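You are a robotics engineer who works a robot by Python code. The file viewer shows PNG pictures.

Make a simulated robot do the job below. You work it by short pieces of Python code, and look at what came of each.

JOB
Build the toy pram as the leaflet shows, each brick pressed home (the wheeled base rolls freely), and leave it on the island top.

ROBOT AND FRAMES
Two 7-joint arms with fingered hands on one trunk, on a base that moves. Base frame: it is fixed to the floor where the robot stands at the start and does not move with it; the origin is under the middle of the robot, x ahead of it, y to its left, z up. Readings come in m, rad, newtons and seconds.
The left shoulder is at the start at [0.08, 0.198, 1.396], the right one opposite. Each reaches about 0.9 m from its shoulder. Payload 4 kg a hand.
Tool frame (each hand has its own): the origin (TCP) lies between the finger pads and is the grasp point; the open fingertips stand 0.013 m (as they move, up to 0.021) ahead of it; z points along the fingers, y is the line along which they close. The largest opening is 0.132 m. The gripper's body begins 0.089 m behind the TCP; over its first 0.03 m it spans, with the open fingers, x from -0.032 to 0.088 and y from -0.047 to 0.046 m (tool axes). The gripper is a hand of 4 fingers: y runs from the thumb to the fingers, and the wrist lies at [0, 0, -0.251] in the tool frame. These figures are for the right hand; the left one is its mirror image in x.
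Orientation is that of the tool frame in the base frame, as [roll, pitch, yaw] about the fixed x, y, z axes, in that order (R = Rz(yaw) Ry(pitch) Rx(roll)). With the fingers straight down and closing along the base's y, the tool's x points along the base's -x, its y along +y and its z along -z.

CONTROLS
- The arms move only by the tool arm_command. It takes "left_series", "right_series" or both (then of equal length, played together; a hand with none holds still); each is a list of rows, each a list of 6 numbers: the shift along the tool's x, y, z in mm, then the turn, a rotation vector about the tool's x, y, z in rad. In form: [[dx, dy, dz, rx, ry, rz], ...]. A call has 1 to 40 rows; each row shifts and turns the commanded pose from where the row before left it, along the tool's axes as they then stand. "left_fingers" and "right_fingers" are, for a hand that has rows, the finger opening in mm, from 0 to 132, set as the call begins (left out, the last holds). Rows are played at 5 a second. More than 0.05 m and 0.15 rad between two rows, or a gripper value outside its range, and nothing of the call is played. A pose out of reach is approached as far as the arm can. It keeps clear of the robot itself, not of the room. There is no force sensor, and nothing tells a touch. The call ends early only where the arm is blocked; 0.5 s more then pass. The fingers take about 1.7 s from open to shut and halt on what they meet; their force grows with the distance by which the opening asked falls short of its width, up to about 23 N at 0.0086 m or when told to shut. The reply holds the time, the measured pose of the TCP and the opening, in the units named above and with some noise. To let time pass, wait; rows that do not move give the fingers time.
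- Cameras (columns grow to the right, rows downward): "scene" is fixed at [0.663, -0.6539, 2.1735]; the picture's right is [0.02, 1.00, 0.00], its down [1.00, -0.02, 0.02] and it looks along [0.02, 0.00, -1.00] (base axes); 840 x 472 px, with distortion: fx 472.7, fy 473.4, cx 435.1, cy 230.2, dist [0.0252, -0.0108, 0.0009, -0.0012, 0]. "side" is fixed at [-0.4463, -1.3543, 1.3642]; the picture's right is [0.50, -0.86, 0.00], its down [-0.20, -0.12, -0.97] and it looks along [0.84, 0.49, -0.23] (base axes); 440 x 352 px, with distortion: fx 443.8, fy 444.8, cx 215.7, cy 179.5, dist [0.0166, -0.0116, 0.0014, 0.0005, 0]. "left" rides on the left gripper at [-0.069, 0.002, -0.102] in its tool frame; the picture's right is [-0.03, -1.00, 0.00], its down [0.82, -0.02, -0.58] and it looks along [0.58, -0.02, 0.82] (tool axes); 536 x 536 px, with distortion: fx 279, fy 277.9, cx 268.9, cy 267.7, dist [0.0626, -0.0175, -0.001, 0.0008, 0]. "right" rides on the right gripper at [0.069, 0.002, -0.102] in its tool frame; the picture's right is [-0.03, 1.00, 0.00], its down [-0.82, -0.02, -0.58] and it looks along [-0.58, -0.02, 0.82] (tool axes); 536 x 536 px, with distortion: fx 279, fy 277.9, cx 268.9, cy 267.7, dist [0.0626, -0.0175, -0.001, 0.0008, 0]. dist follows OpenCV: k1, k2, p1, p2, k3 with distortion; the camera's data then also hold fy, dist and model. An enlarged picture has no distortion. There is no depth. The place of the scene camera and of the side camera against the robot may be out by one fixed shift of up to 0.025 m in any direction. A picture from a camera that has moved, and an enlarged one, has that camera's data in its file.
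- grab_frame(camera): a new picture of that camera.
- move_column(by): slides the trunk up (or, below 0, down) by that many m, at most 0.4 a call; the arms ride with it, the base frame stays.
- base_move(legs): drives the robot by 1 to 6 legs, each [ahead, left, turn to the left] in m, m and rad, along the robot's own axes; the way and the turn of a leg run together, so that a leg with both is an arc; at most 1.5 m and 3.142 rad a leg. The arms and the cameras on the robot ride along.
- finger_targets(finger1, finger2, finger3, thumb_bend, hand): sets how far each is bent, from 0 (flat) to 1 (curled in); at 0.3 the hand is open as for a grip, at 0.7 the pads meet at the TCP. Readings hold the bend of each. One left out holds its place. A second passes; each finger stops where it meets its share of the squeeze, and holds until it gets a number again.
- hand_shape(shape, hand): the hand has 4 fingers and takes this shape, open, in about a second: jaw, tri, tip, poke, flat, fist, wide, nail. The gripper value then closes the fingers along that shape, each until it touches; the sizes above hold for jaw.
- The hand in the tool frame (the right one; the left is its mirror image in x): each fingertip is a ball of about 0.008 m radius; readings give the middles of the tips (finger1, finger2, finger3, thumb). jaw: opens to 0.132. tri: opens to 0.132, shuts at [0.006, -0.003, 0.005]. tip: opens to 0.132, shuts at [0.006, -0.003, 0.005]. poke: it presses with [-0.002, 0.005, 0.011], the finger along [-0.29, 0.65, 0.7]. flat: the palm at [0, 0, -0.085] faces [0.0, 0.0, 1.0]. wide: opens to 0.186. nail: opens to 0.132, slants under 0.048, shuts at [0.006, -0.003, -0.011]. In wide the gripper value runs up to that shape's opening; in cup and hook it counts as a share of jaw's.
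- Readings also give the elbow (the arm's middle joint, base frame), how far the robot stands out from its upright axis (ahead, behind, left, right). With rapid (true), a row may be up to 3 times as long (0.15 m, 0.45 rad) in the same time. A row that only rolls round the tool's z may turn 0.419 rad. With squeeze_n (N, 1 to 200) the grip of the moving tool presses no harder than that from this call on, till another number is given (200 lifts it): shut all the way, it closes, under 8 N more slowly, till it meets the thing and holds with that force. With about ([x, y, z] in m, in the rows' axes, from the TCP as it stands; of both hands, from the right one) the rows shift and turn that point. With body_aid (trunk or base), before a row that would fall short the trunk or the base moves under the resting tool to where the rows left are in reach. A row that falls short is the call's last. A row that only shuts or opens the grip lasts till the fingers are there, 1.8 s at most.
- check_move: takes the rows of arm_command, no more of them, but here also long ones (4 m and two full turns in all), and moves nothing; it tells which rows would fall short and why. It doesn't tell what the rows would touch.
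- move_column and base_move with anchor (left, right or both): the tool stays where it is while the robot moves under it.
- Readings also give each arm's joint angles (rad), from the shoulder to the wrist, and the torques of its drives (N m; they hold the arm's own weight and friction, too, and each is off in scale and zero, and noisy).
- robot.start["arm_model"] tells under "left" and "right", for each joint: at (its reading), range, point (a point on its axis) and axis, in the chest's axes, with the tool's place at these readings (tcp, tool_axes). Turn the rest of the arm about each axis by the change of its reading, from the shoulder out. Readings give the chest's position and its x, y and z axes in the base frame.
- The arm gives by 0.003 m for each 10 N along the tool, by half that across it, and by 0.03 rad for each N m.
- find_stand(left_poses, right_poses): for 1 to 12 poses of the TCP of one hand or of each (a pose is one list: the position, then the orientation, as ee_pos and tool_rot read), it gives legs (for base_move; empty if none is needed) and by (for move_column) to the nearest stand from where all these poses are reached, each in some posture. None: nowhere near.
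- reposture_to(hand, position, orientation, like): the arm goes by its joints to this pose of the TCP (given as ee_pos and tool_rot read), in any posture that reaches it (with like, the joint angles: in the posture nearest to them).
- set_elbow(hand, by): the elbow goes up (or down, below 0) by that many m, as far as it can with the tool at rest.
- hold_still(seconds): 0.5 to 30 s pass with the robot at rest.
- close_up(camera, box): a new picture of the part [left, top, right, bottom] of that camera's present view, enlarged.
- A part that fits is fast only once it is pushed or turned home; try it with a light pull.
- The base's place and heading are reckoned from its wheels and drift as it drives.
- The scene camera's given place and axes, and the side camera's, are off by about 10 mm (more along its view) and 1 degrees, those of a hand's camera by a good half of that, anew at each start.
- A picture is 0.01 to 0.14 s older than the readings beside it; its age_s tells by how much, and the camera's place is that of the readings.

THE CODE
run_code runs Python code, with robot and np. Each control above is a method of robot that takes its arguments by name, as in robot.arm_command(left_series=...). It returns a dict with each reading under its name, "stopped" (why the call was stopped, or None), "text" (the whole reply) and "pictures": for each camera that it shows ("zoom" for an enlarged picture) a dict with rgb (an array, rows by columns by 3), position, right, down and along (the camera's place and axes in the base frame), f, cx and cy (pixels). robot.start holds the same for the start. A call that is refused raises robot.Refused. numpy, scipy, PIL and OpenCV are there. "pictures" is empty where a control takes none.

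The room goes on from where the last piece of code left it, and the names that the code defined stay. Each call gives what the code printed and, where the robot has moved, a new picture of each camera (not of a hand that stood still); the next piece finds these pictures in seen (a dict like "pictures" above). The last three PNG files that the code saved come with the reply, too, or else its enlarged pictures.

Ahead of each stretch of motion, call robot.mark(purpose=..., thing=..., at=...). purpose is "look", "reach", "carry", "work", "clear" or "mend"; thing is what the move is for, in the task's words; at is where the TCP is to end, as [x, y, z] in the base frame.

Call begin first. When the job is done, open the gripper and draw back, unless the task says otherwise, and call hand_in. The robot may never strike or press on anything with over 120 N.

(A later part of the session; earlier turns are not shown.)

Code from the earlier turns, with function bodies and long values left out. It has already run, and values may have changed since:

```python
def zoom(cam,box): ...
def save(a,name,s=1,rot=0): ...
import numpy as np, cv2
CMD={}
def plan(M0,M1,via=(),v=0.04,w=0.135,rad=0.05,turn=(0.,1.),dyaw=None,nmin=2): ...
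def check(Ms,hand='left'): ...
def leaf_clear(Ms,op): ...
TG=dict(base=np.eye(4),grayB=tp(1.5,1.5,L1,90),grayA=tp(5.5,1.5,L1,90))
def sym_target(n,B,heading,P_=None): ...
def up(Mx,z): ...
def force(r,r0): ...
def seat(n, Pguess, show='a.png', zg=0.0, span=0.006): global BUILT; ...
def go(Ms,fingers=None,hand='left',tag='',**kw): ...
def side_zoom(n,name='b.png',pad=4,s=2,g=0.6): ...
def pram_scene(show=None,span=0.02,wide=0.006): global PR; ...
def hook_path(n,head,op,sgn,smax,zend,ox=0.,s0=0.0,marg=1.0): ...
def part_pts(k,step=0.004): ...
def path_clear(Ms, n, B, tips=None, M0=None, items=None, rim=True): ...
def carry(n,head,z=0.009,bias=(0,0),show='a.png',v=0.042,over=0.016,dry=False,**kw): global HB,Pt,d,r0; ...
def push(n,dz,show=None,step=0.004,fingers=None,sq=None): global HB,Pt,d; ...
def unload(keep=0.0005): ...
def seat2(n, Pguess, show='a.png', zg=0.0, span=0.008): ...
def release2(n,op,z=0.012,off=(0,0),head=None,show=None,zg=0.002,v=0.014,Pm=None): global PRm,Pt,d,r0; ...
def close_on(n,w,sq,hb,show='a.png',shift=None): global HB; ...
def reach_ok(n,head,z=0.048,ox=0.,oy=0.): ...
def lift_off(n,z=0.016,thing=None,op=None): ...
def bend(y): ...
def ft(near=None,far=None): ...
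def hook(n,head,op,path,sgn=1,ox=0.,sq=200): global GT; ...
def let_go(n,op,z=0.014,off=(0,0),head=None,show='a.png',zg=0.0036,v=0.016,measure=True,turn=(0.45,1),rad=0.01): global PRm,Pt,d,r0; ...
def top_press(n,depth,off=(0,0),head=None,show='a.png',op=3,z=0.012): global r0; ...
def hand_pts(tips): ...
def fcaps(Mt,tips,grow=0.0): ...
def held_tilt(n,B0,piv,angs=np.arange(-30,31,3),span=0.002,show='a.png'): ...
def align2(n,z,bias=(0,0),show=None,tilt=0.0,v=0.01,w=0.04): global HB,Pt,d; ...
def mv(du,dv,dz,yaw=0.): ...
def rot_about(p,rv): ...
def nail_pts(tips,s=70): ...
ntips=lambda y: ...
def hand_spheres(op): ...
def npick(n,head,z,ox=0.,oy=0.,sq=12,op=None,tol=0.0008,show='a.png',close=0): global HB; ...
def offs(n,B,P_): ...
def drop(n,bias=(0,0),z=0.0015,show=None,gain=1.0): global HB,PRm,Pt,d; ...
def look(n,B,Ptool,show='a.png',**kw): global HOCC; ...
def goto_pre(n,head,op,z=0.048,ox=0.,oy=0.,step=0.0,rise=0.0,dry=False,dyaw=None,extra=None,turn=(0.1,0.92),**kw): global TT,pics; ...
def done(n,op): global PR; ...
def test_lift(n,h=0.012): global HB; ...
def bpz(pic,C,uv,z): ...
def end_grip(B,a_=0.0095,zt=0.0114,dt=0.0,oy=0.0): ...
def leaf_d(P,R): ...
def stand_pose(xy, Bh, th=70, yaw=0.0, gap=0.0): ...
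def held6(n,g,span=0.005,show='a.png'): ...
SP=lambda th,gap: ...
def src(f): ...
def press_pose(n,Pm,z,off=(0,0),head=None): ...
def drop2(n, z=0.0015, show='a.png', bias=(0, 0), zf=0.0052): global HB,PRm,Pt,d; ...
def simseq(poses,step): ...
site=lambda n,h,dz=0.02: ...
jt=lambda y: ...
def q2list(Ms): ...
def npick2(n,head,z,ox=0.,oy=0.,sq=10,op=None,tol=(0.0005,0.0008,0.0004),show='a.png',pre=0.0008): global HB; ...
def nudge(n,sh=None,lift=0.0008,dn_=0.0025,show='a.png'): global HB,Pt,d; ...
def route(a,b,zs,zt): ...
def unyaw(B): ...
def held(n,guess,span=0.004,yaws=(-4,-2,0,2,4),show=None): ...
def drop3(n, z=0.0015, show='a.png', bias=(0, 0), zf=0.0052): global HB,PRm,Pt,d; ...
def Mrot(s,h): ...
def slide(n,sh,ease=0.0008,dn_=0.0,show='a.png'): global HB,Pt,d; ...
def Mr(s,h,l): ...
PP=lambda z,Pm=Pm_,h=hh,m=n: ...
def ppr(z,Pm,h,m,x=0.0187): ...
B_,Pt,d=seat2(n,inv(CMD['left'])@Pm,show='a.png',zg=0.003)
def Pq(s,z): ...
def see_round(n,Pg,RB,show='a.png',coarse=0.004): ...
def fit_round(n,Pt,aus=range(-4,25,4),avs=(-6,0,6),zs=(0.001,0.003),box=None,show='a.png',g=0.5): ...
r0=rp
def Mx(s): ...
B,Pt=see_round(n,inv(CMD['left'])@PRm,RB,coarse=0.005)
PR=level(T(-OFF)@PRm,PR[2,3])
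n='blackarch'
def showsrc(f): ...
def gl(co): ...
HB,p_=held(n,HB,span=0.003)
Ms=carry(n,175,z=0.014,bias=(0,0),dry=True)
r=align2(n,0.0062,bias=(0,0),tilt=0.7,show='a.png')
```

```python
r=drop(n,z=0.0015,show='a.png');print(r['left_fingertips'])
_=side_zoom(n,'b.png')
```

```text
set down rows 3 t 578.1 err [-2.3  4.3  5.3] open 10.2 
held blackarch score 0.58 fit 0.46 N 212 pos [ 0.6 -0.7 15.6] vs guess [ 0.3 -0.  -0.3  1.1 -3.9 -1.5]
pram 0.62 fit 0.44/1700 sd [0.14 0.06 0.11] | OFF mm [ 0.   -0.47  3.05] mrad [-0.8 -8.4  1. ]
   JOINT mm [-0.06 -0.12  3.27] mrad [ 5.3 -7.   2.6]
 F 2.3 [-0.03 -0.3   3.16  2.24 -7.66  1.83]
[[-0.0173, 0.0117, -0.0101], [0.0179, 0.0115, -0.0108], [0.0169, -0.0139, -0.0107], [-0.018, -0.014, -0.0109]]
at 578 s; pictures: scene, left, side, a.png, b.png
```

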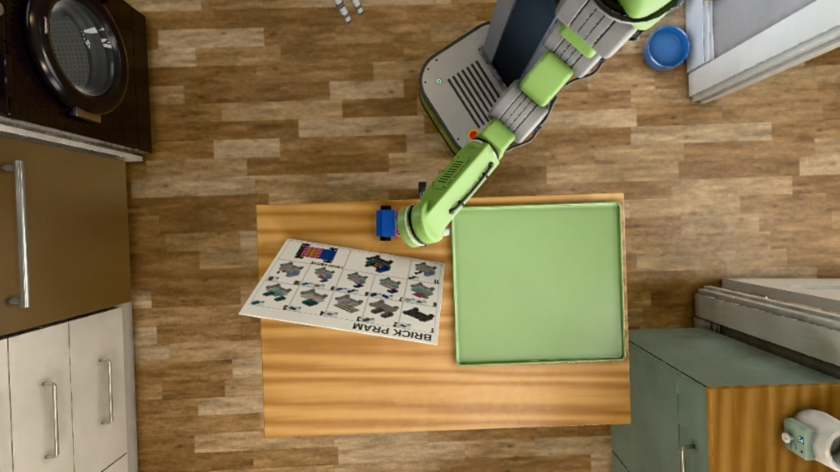

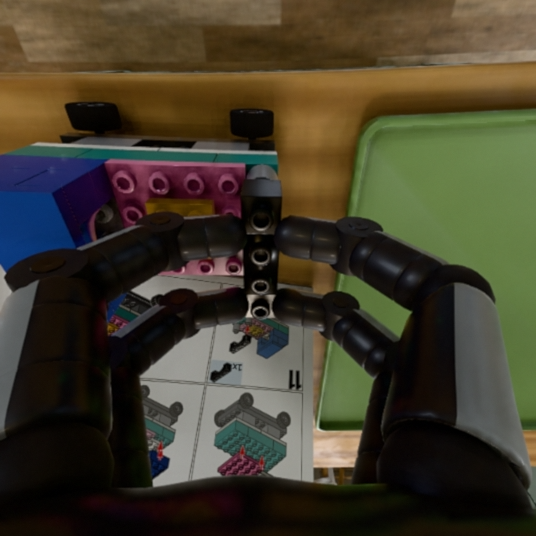

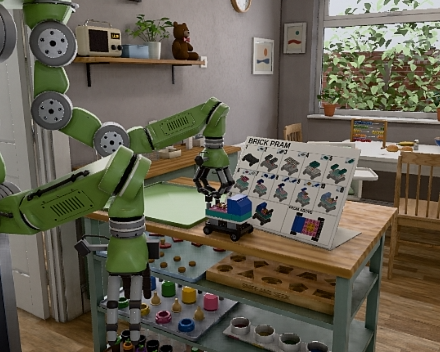

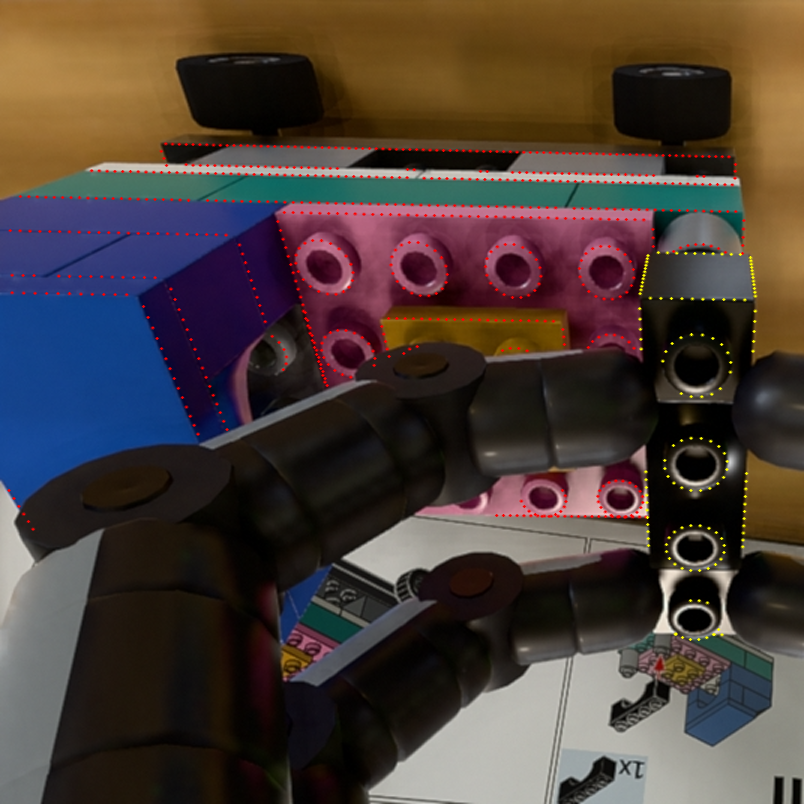

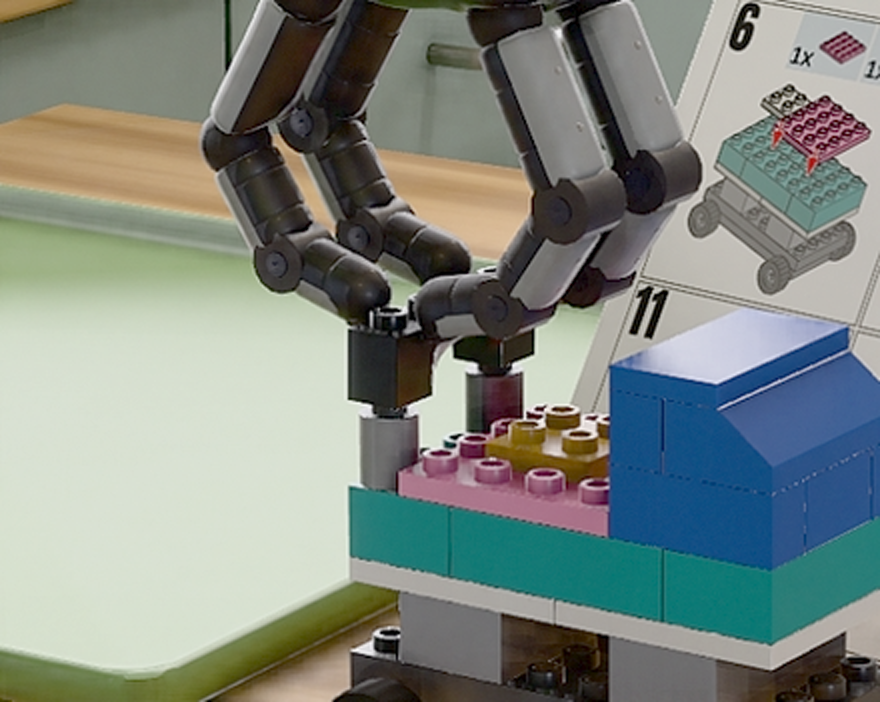

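```python
r=push(n,0.0065,show='a.png',fingers=0,sq=20);print(np.round(d*1000,2))
_=side_zoom(n,'b.png')
```

```text
push rows 2 t 579.3 err [-3.4  4.9  8.3] open 9.8 
 F 9.8 [[-0.0173, 0.0117, -0.0101], [0.0179, 0.0115, -0.0108], [0.0169, -0.0139, -0.0107], [-0.018, -0.014, -0.0109]]
held blackarch score 0.61 fit 0.44 N 204 pos [ 0.6 -0.6 15.4] vs guess [ 0.3 -0.1 -0.1 -3.3 -4.   0.3]
pram 0.62 fit 0.44/1699 sd [0.14 0.06 0.11] | OFF mm [ 0.02 -0.43 -0.18] mrad [-6.5 -1.2  1.8]
   JOINT mm [ 0.01 -0.13  0.1 ] mrad [ 0.2 -2.8  3.2]
 give/roll [ 0.   0.9 -4.9  6.4 -2.8 -2.7]
[ 0.02 -0.28 -0.04 -3.18 -2.    2.52]
at 579 s; pictures: scene, left, side, a.png, b.png
```

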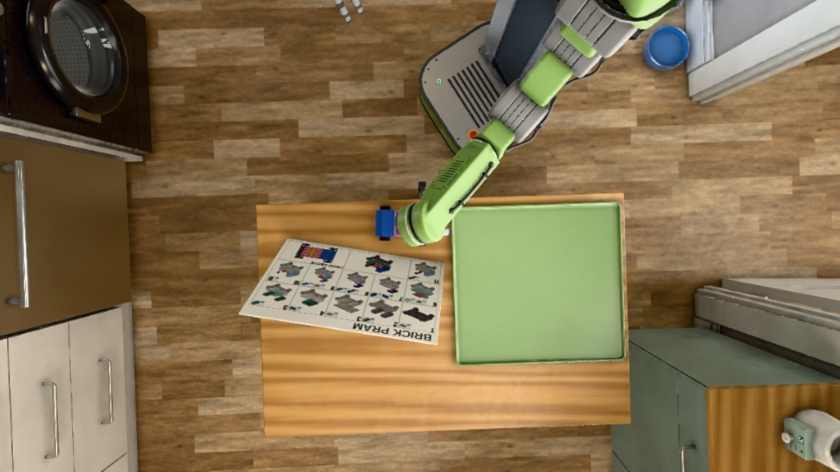

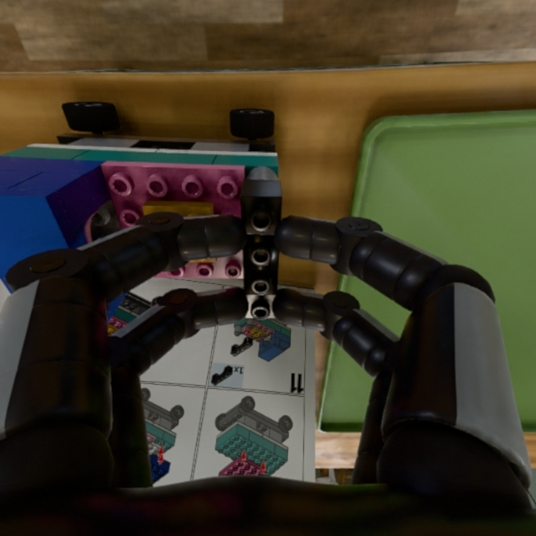

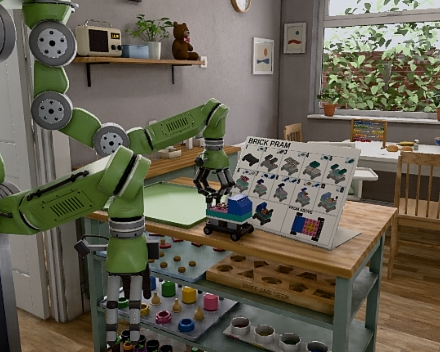

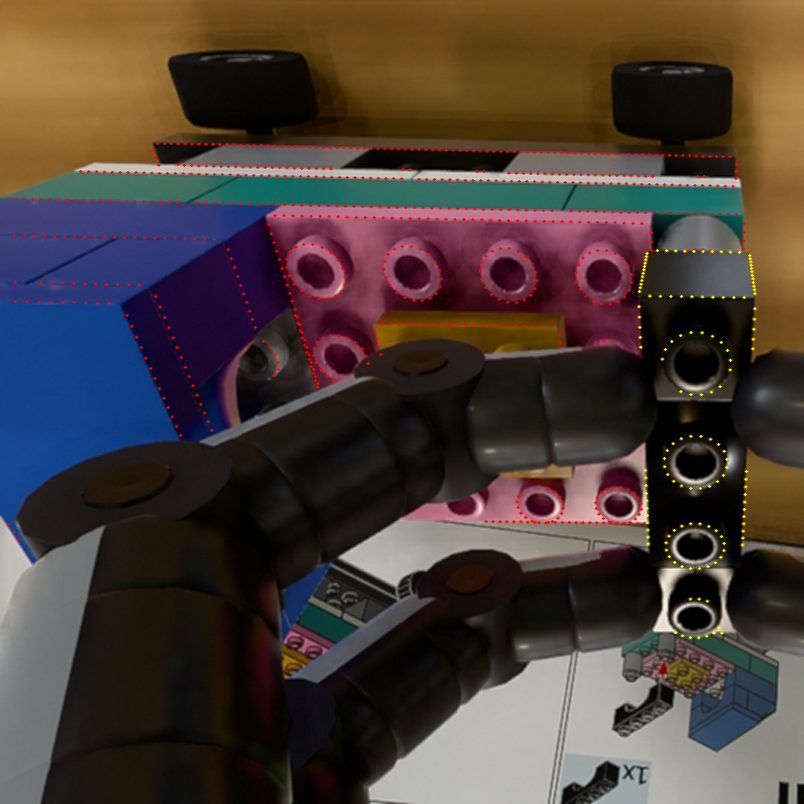

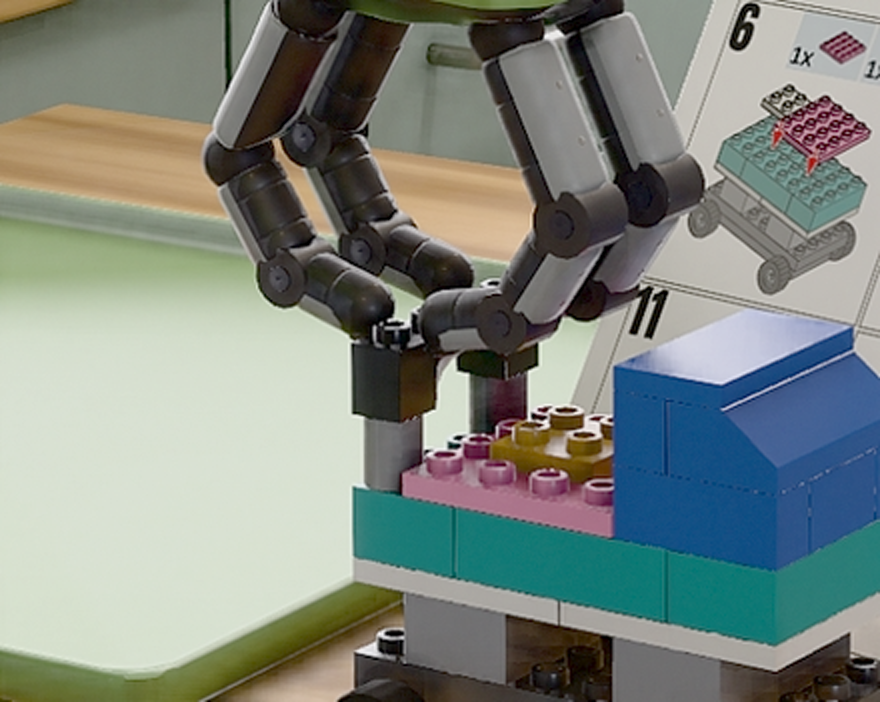

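```python
r=done(n,17)
Cp=CMD['left'].copy();a_=Cp[:3,3];print(a_,PR[:3,3])
for b_ in ([0.58,-0.62,1.11],[0.60,-0.58,1.11],[0.62,-0.55,1.11]):
    E_=Cp.copy();E_[:3,3]=b_
    M2=[up(Cp,0.008),up(Cp,0.026)]+plan(up(Cp,0.026),E_,[[a_[0],a_[1],a_[2]+0.075]],v=0.035,rad=0.05)
    print(b_,len(M2),q2list(M2),round(leaf_clear(M2,0.132),3),check(M2,'left')[:60])
```

```text
unload rows 1 t 580.0 err [-3.4  5.3  4.6] open 9.7 
open rows 1 t 581.1 err [-4.   4.4  2.8] open 16.5 
[[-0.0179, 0.0162, -0.0111], [0.0183, 0.0156, -0.0108], [0.0187, -0.0166, -0.0104], [-0.0178, -0.0166, -0.0114]]
[ 0.6756 -0.6987  0.9855] [ 0.6695 -0.7512  0.9025]
[0.58, -0.62, 1.11] 9 [-0.11 -0.12 -0.13 -0.16 -0.31 -0.51 -0.73 -0.87 -0.91] 0.097 left hand would fall short: row 7, 8, 9 (row 7: joint 3, 6 a
[0.6, -0.58, 1.11] 10 [-0.11 -0.12 -0.13 -0.15 -0.27 -0.45 -0.64 -0.83 -0.95 -1.  ] 0.097 left hand would fall short: row 8, 9, 10 (row 8: joint 3, 6 
[0.62, -0.55, 1.11] 10 [-0.11 -0.12 -0.13 -0.16 -0.29 -0.47 -0.66 -0.85 -0.97 -1.01] 0.097 left hand would fall short: row 8, 9, 10 (row 8: joint 3, 6
at 581 s; pictures: scene, left, side
```

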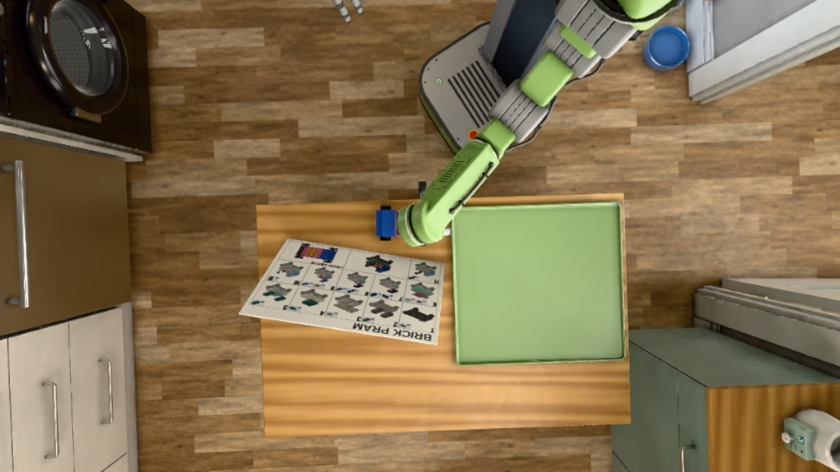

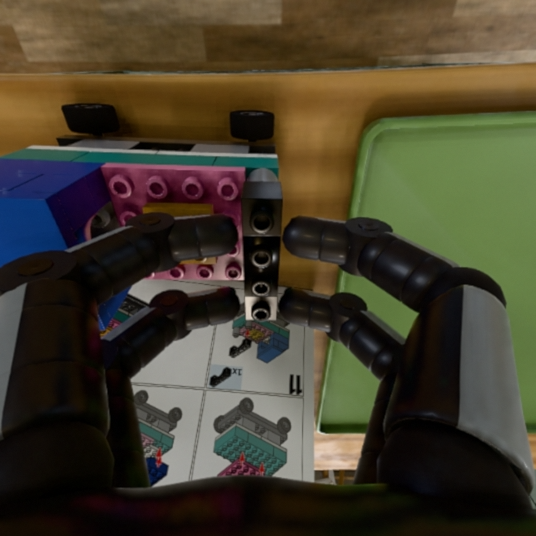

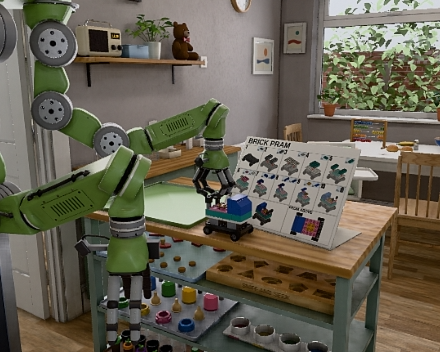

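```python
showsrc(seat)
res_=seat(n,Pt,show='a.png',zg=0.0,span=0.002)
for b_ in ([0.72,-0.52,1.05],[0.74,-0.50,1.06],[0.72,-0.48,1.04]):
    E_=Cp.copy();E_[:3,3]=b_
    M2=[up(Cp,0.008),up(Cp,0.026)]+plan(up(Cp,0.026),E_,[[a_[0]+0.003,a_[1]+0.005,a_[2]+0.065]],v=0.035,rad=0.05)
    print(b_,len(M2),q2list(M2),round(leaf_clear(M2,0.132),3),check(M2,'left')[:60])
```

```text
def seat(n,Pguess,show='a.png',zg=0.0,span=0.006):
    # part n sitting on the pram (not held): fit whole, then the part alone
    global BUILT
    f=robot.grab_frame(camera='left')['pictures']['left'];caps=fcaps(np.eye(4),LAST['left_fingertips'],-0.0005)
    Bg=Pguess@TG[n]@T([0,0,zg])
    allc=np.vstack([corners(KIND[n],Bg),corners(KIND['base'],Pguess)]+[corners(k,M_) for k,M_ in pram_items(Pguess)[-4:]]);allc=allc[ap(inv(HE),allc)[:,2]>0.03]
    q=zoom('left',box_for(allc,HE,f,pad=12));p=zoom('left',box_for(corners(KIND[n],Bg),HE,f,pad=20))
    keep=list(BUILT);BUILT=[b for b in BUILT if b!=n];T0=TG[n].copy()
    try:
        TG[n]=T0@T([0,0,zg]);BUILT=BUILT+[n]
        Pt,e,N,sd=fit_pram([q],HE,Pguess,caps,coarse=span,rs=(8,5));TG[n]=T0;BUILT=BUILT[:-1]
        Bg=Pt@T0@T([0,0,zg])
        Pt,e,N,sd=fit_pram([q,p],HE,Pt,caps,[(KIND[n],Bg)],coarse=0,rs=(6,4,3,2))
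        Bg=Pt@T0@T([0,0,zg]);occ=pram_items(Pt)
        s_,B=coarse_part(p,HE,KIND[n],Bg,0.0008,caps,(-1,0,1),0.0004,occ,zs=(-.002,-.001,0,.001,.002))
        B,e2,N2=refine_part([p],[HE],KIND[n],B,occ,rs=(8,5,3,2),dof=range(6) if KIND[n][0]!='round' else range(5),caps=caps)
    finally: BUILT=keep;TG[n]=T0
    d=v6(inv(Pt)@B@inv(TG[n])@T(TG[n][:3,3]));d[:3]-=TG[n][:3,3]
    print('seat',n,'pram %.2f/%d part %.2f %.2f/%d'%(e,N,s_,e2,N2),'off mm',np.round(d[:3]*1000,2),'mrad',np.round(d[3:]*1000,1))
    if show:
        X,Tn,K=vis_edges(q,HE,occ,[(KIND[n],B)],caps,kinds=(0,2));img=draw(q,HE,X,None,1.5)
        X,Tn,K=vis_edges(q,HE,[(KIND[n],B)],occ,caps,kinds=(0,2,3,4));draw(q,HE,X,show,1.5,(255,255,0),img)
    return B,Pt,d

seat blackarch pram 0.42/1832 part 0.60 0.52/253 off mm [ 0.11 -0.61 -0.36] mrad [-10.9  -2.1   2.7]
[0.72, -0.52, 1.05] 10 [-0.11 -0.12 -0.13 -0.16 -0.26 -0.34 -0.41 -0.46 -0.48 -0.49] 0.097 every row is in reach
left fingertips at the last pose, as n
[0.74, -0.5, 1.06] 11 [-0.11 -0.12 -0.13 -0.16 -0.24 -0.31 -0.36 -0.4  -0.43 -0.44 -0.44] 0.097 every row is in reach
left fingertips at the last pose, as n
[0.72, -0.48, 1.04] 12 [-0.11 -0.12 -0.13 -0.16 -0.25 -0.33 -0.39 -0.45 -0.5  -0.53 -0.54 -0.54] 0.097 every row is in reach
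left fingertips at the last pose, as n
at 581 s; pictures: scene, side, a.png
```

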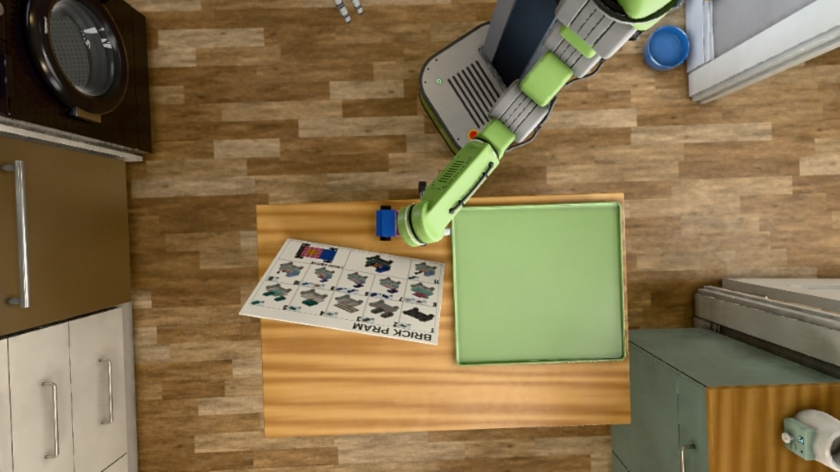

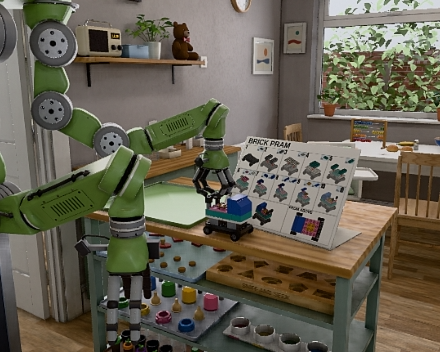

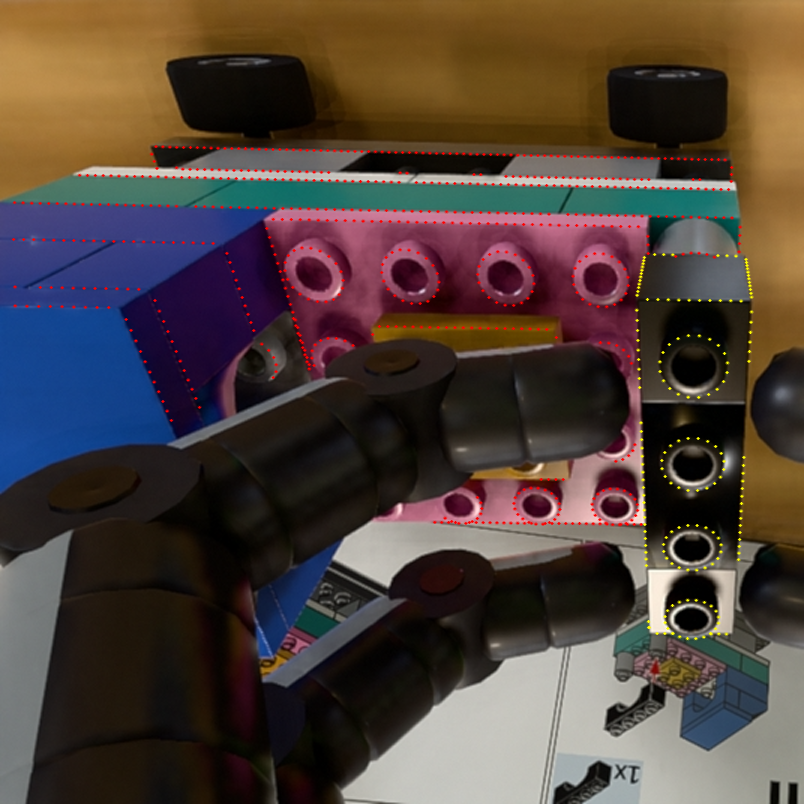

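```python
b_=[0.72,-0.52,1.05];E_=Cp.copy();E_[:3,3]=b_
M2=[up(Cp,0.012),up(Cp,0.034)]+plan(up(Cp,0.034),E_,[[a_[0]+0.003,a_[1]+0.005,a_[2]+0.07]],v=0.035,rad=0.05)
print(np.round([m[:3,3] for m in M2],3),q2list(M2))
robot.mark(purpose='clear',thing='toy pram',at=b_)
r=go(M2,fingers=132,tag='draw back');print(r['stopped'],r['left_ee_pos'],r['left_opening'])
_=pram_scene(show='a.png')
_=side_zoom('teal2','b.png')
```

```text
[[ 0.676 -0.699  0.998]
 [ 0.676 -0.699  1.02 ]
 [ 0.676 -0.698  1.027]
 [ 0.679 -0.688  1.045]
 [ 0.688 -0.655  1.054]
 [ 0.696 -0.619  1.053]
 [ 0.705 -0.584  1.052]
 [ 0.713 -0.548  1.051]
 [ 0.718 -0.527  1.05 ]
 [ 0.72  -0.52   1.05 ]] [-0.11 -0.13 -0.14 -0.17 -0.27 -0.35 -0.41 -0.46 -0.48 -0.49]
draw back rows 10 t 584.1 err [-4.3  6.2  2.3] open 132.1 
None [0.7157, -0.5138, 1.0523] 0.1321
scene pram: score 0.65 fit 0.30/2082 [ 0.667  -0.7507  0.9025] 85.51
at 584 s; pictures: scene, left, side, a.png, b.png
```

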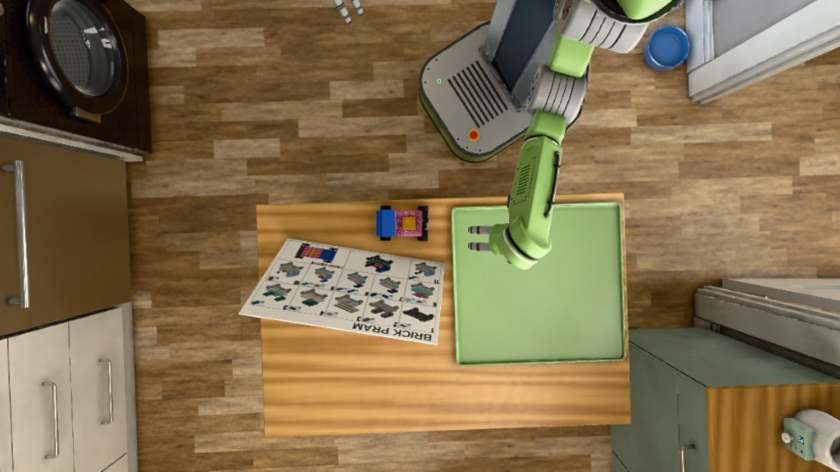

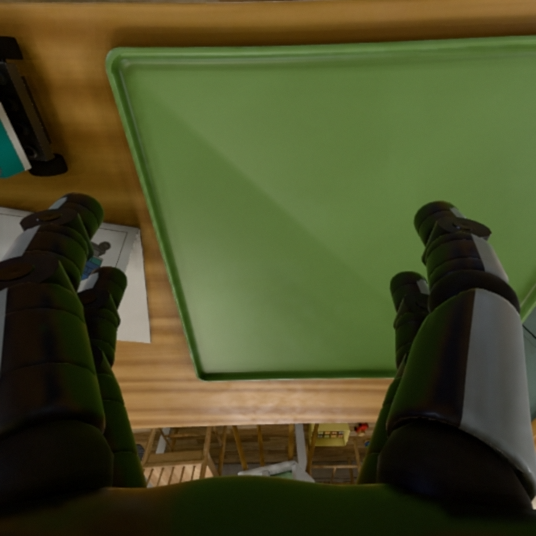

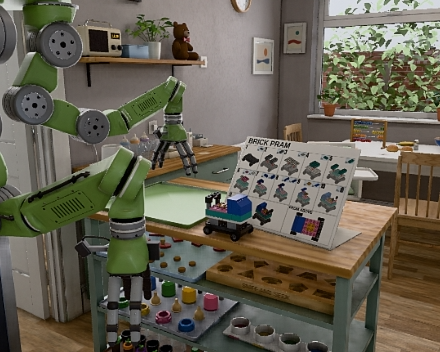

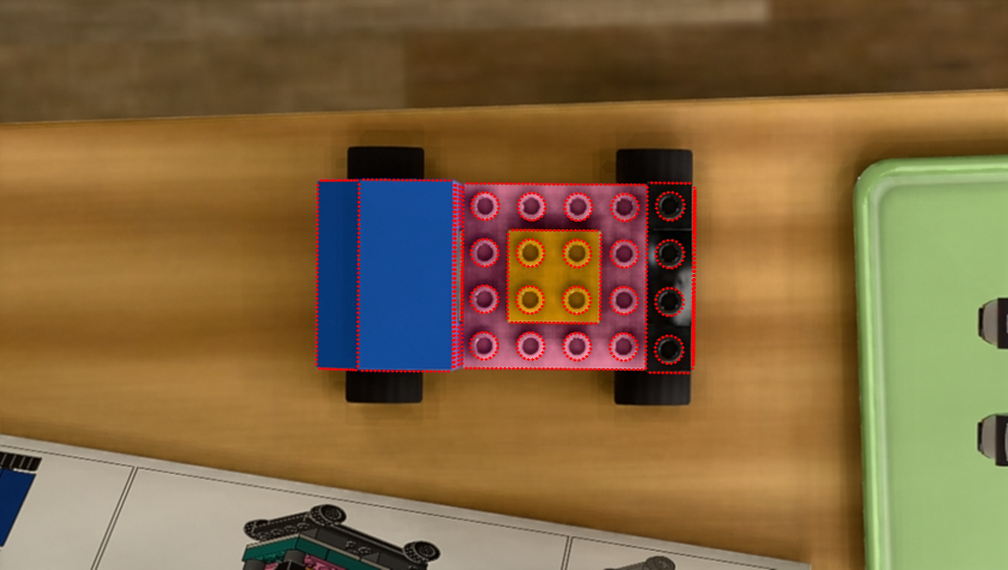

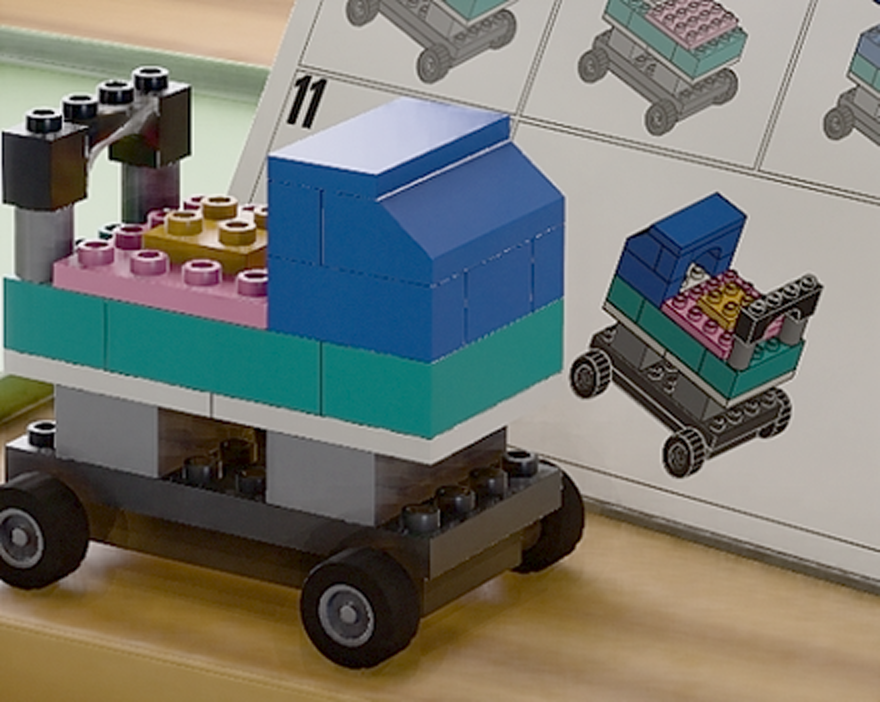

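```python
def gam(a,g=0.6): return (255*(a/255.)**g).astype(np.uint8)
a1=zoom('side',[196,186,262,244])['rgb'];save(gam(a1),'a.png',2.2)
a2=zoom('scene',[290,238,400,280])['rgb'];save(np.rot90(a2,2).copy(),'b.png',1.5)
s0=robot.start['pictures']['scene']['rgb'];s1=robot.grab_frame(camera='scene')['pictures']['scene']['rgb']
save(np.vstack([s0,s1]),'c.png',1.2)
```

```text
at 584 s; pictures: a.png, b.png, c.png
```

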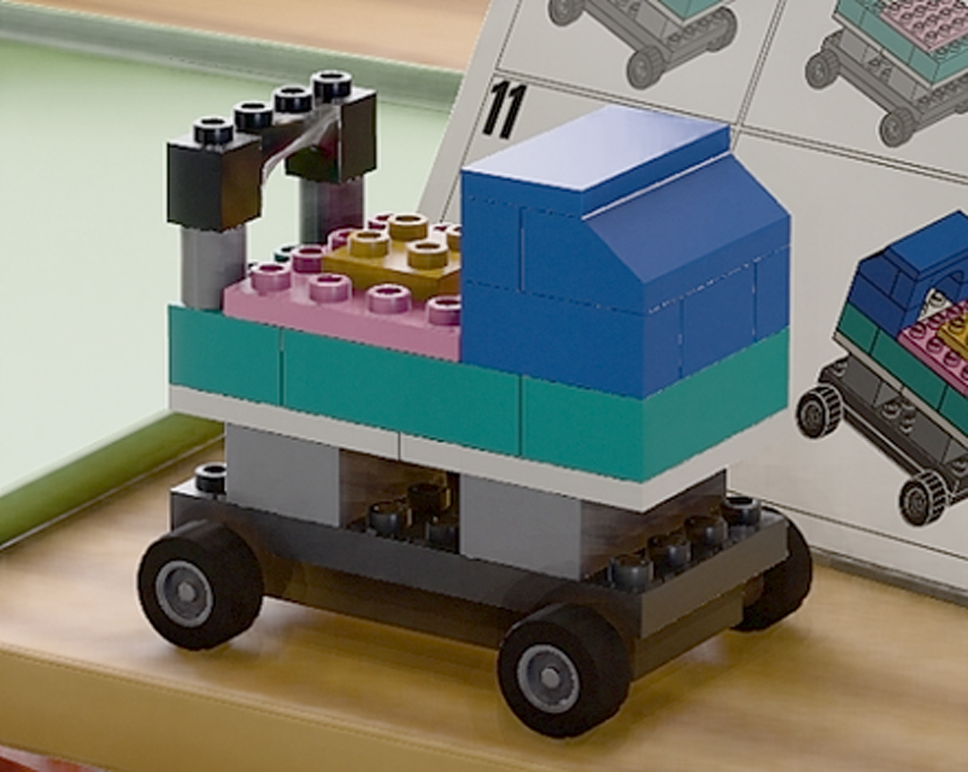

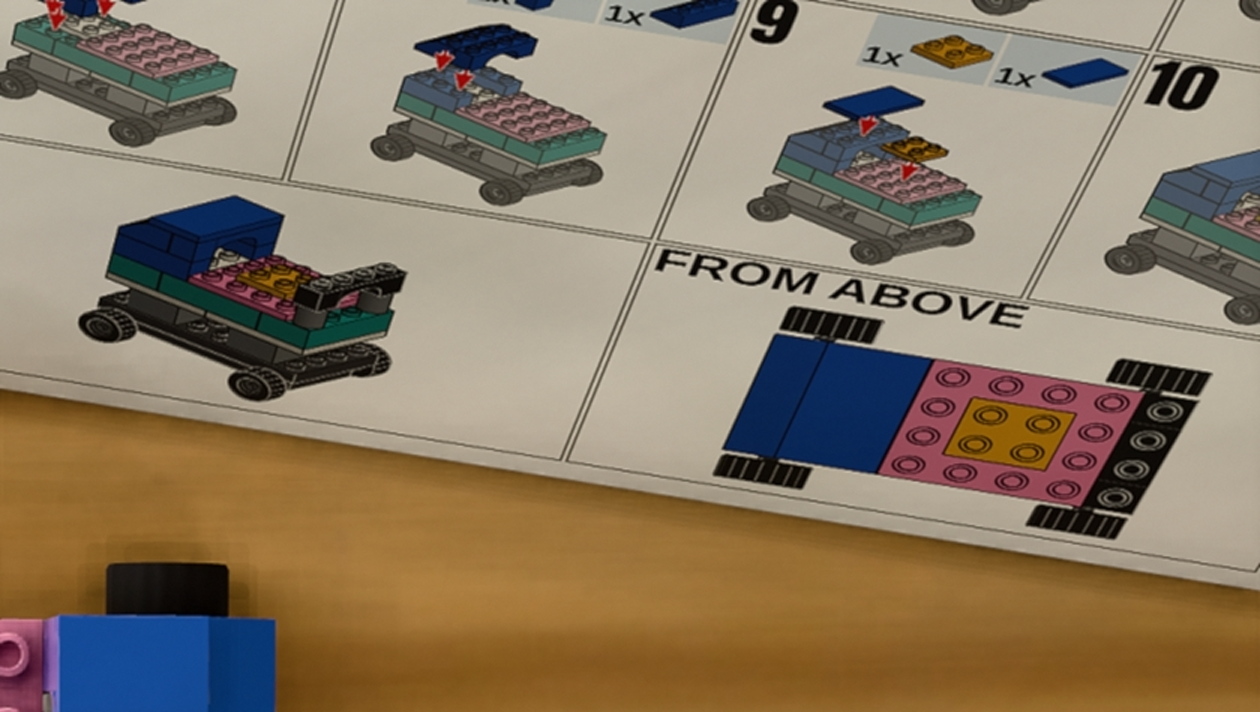

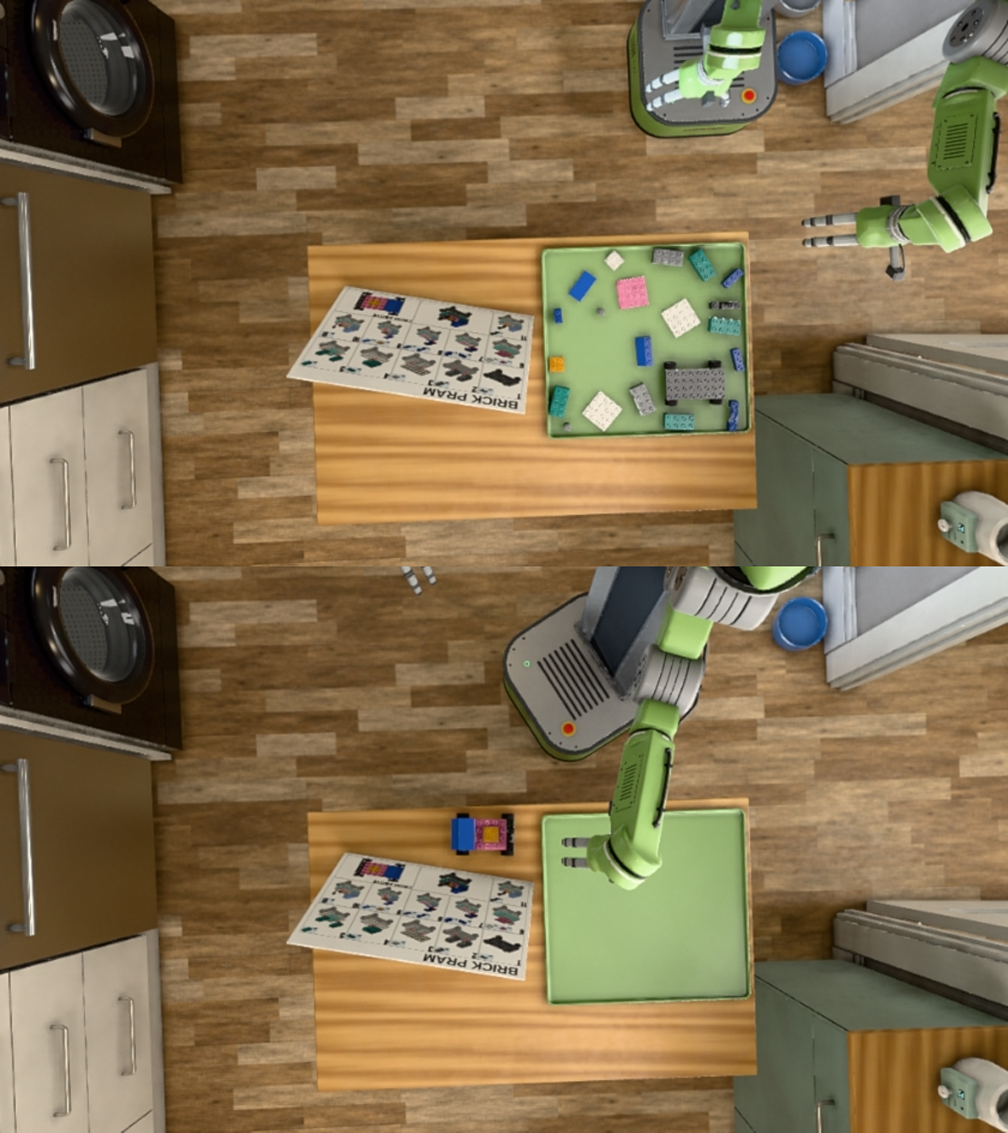

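Request:
hand_in()

```text
Handed in.
```

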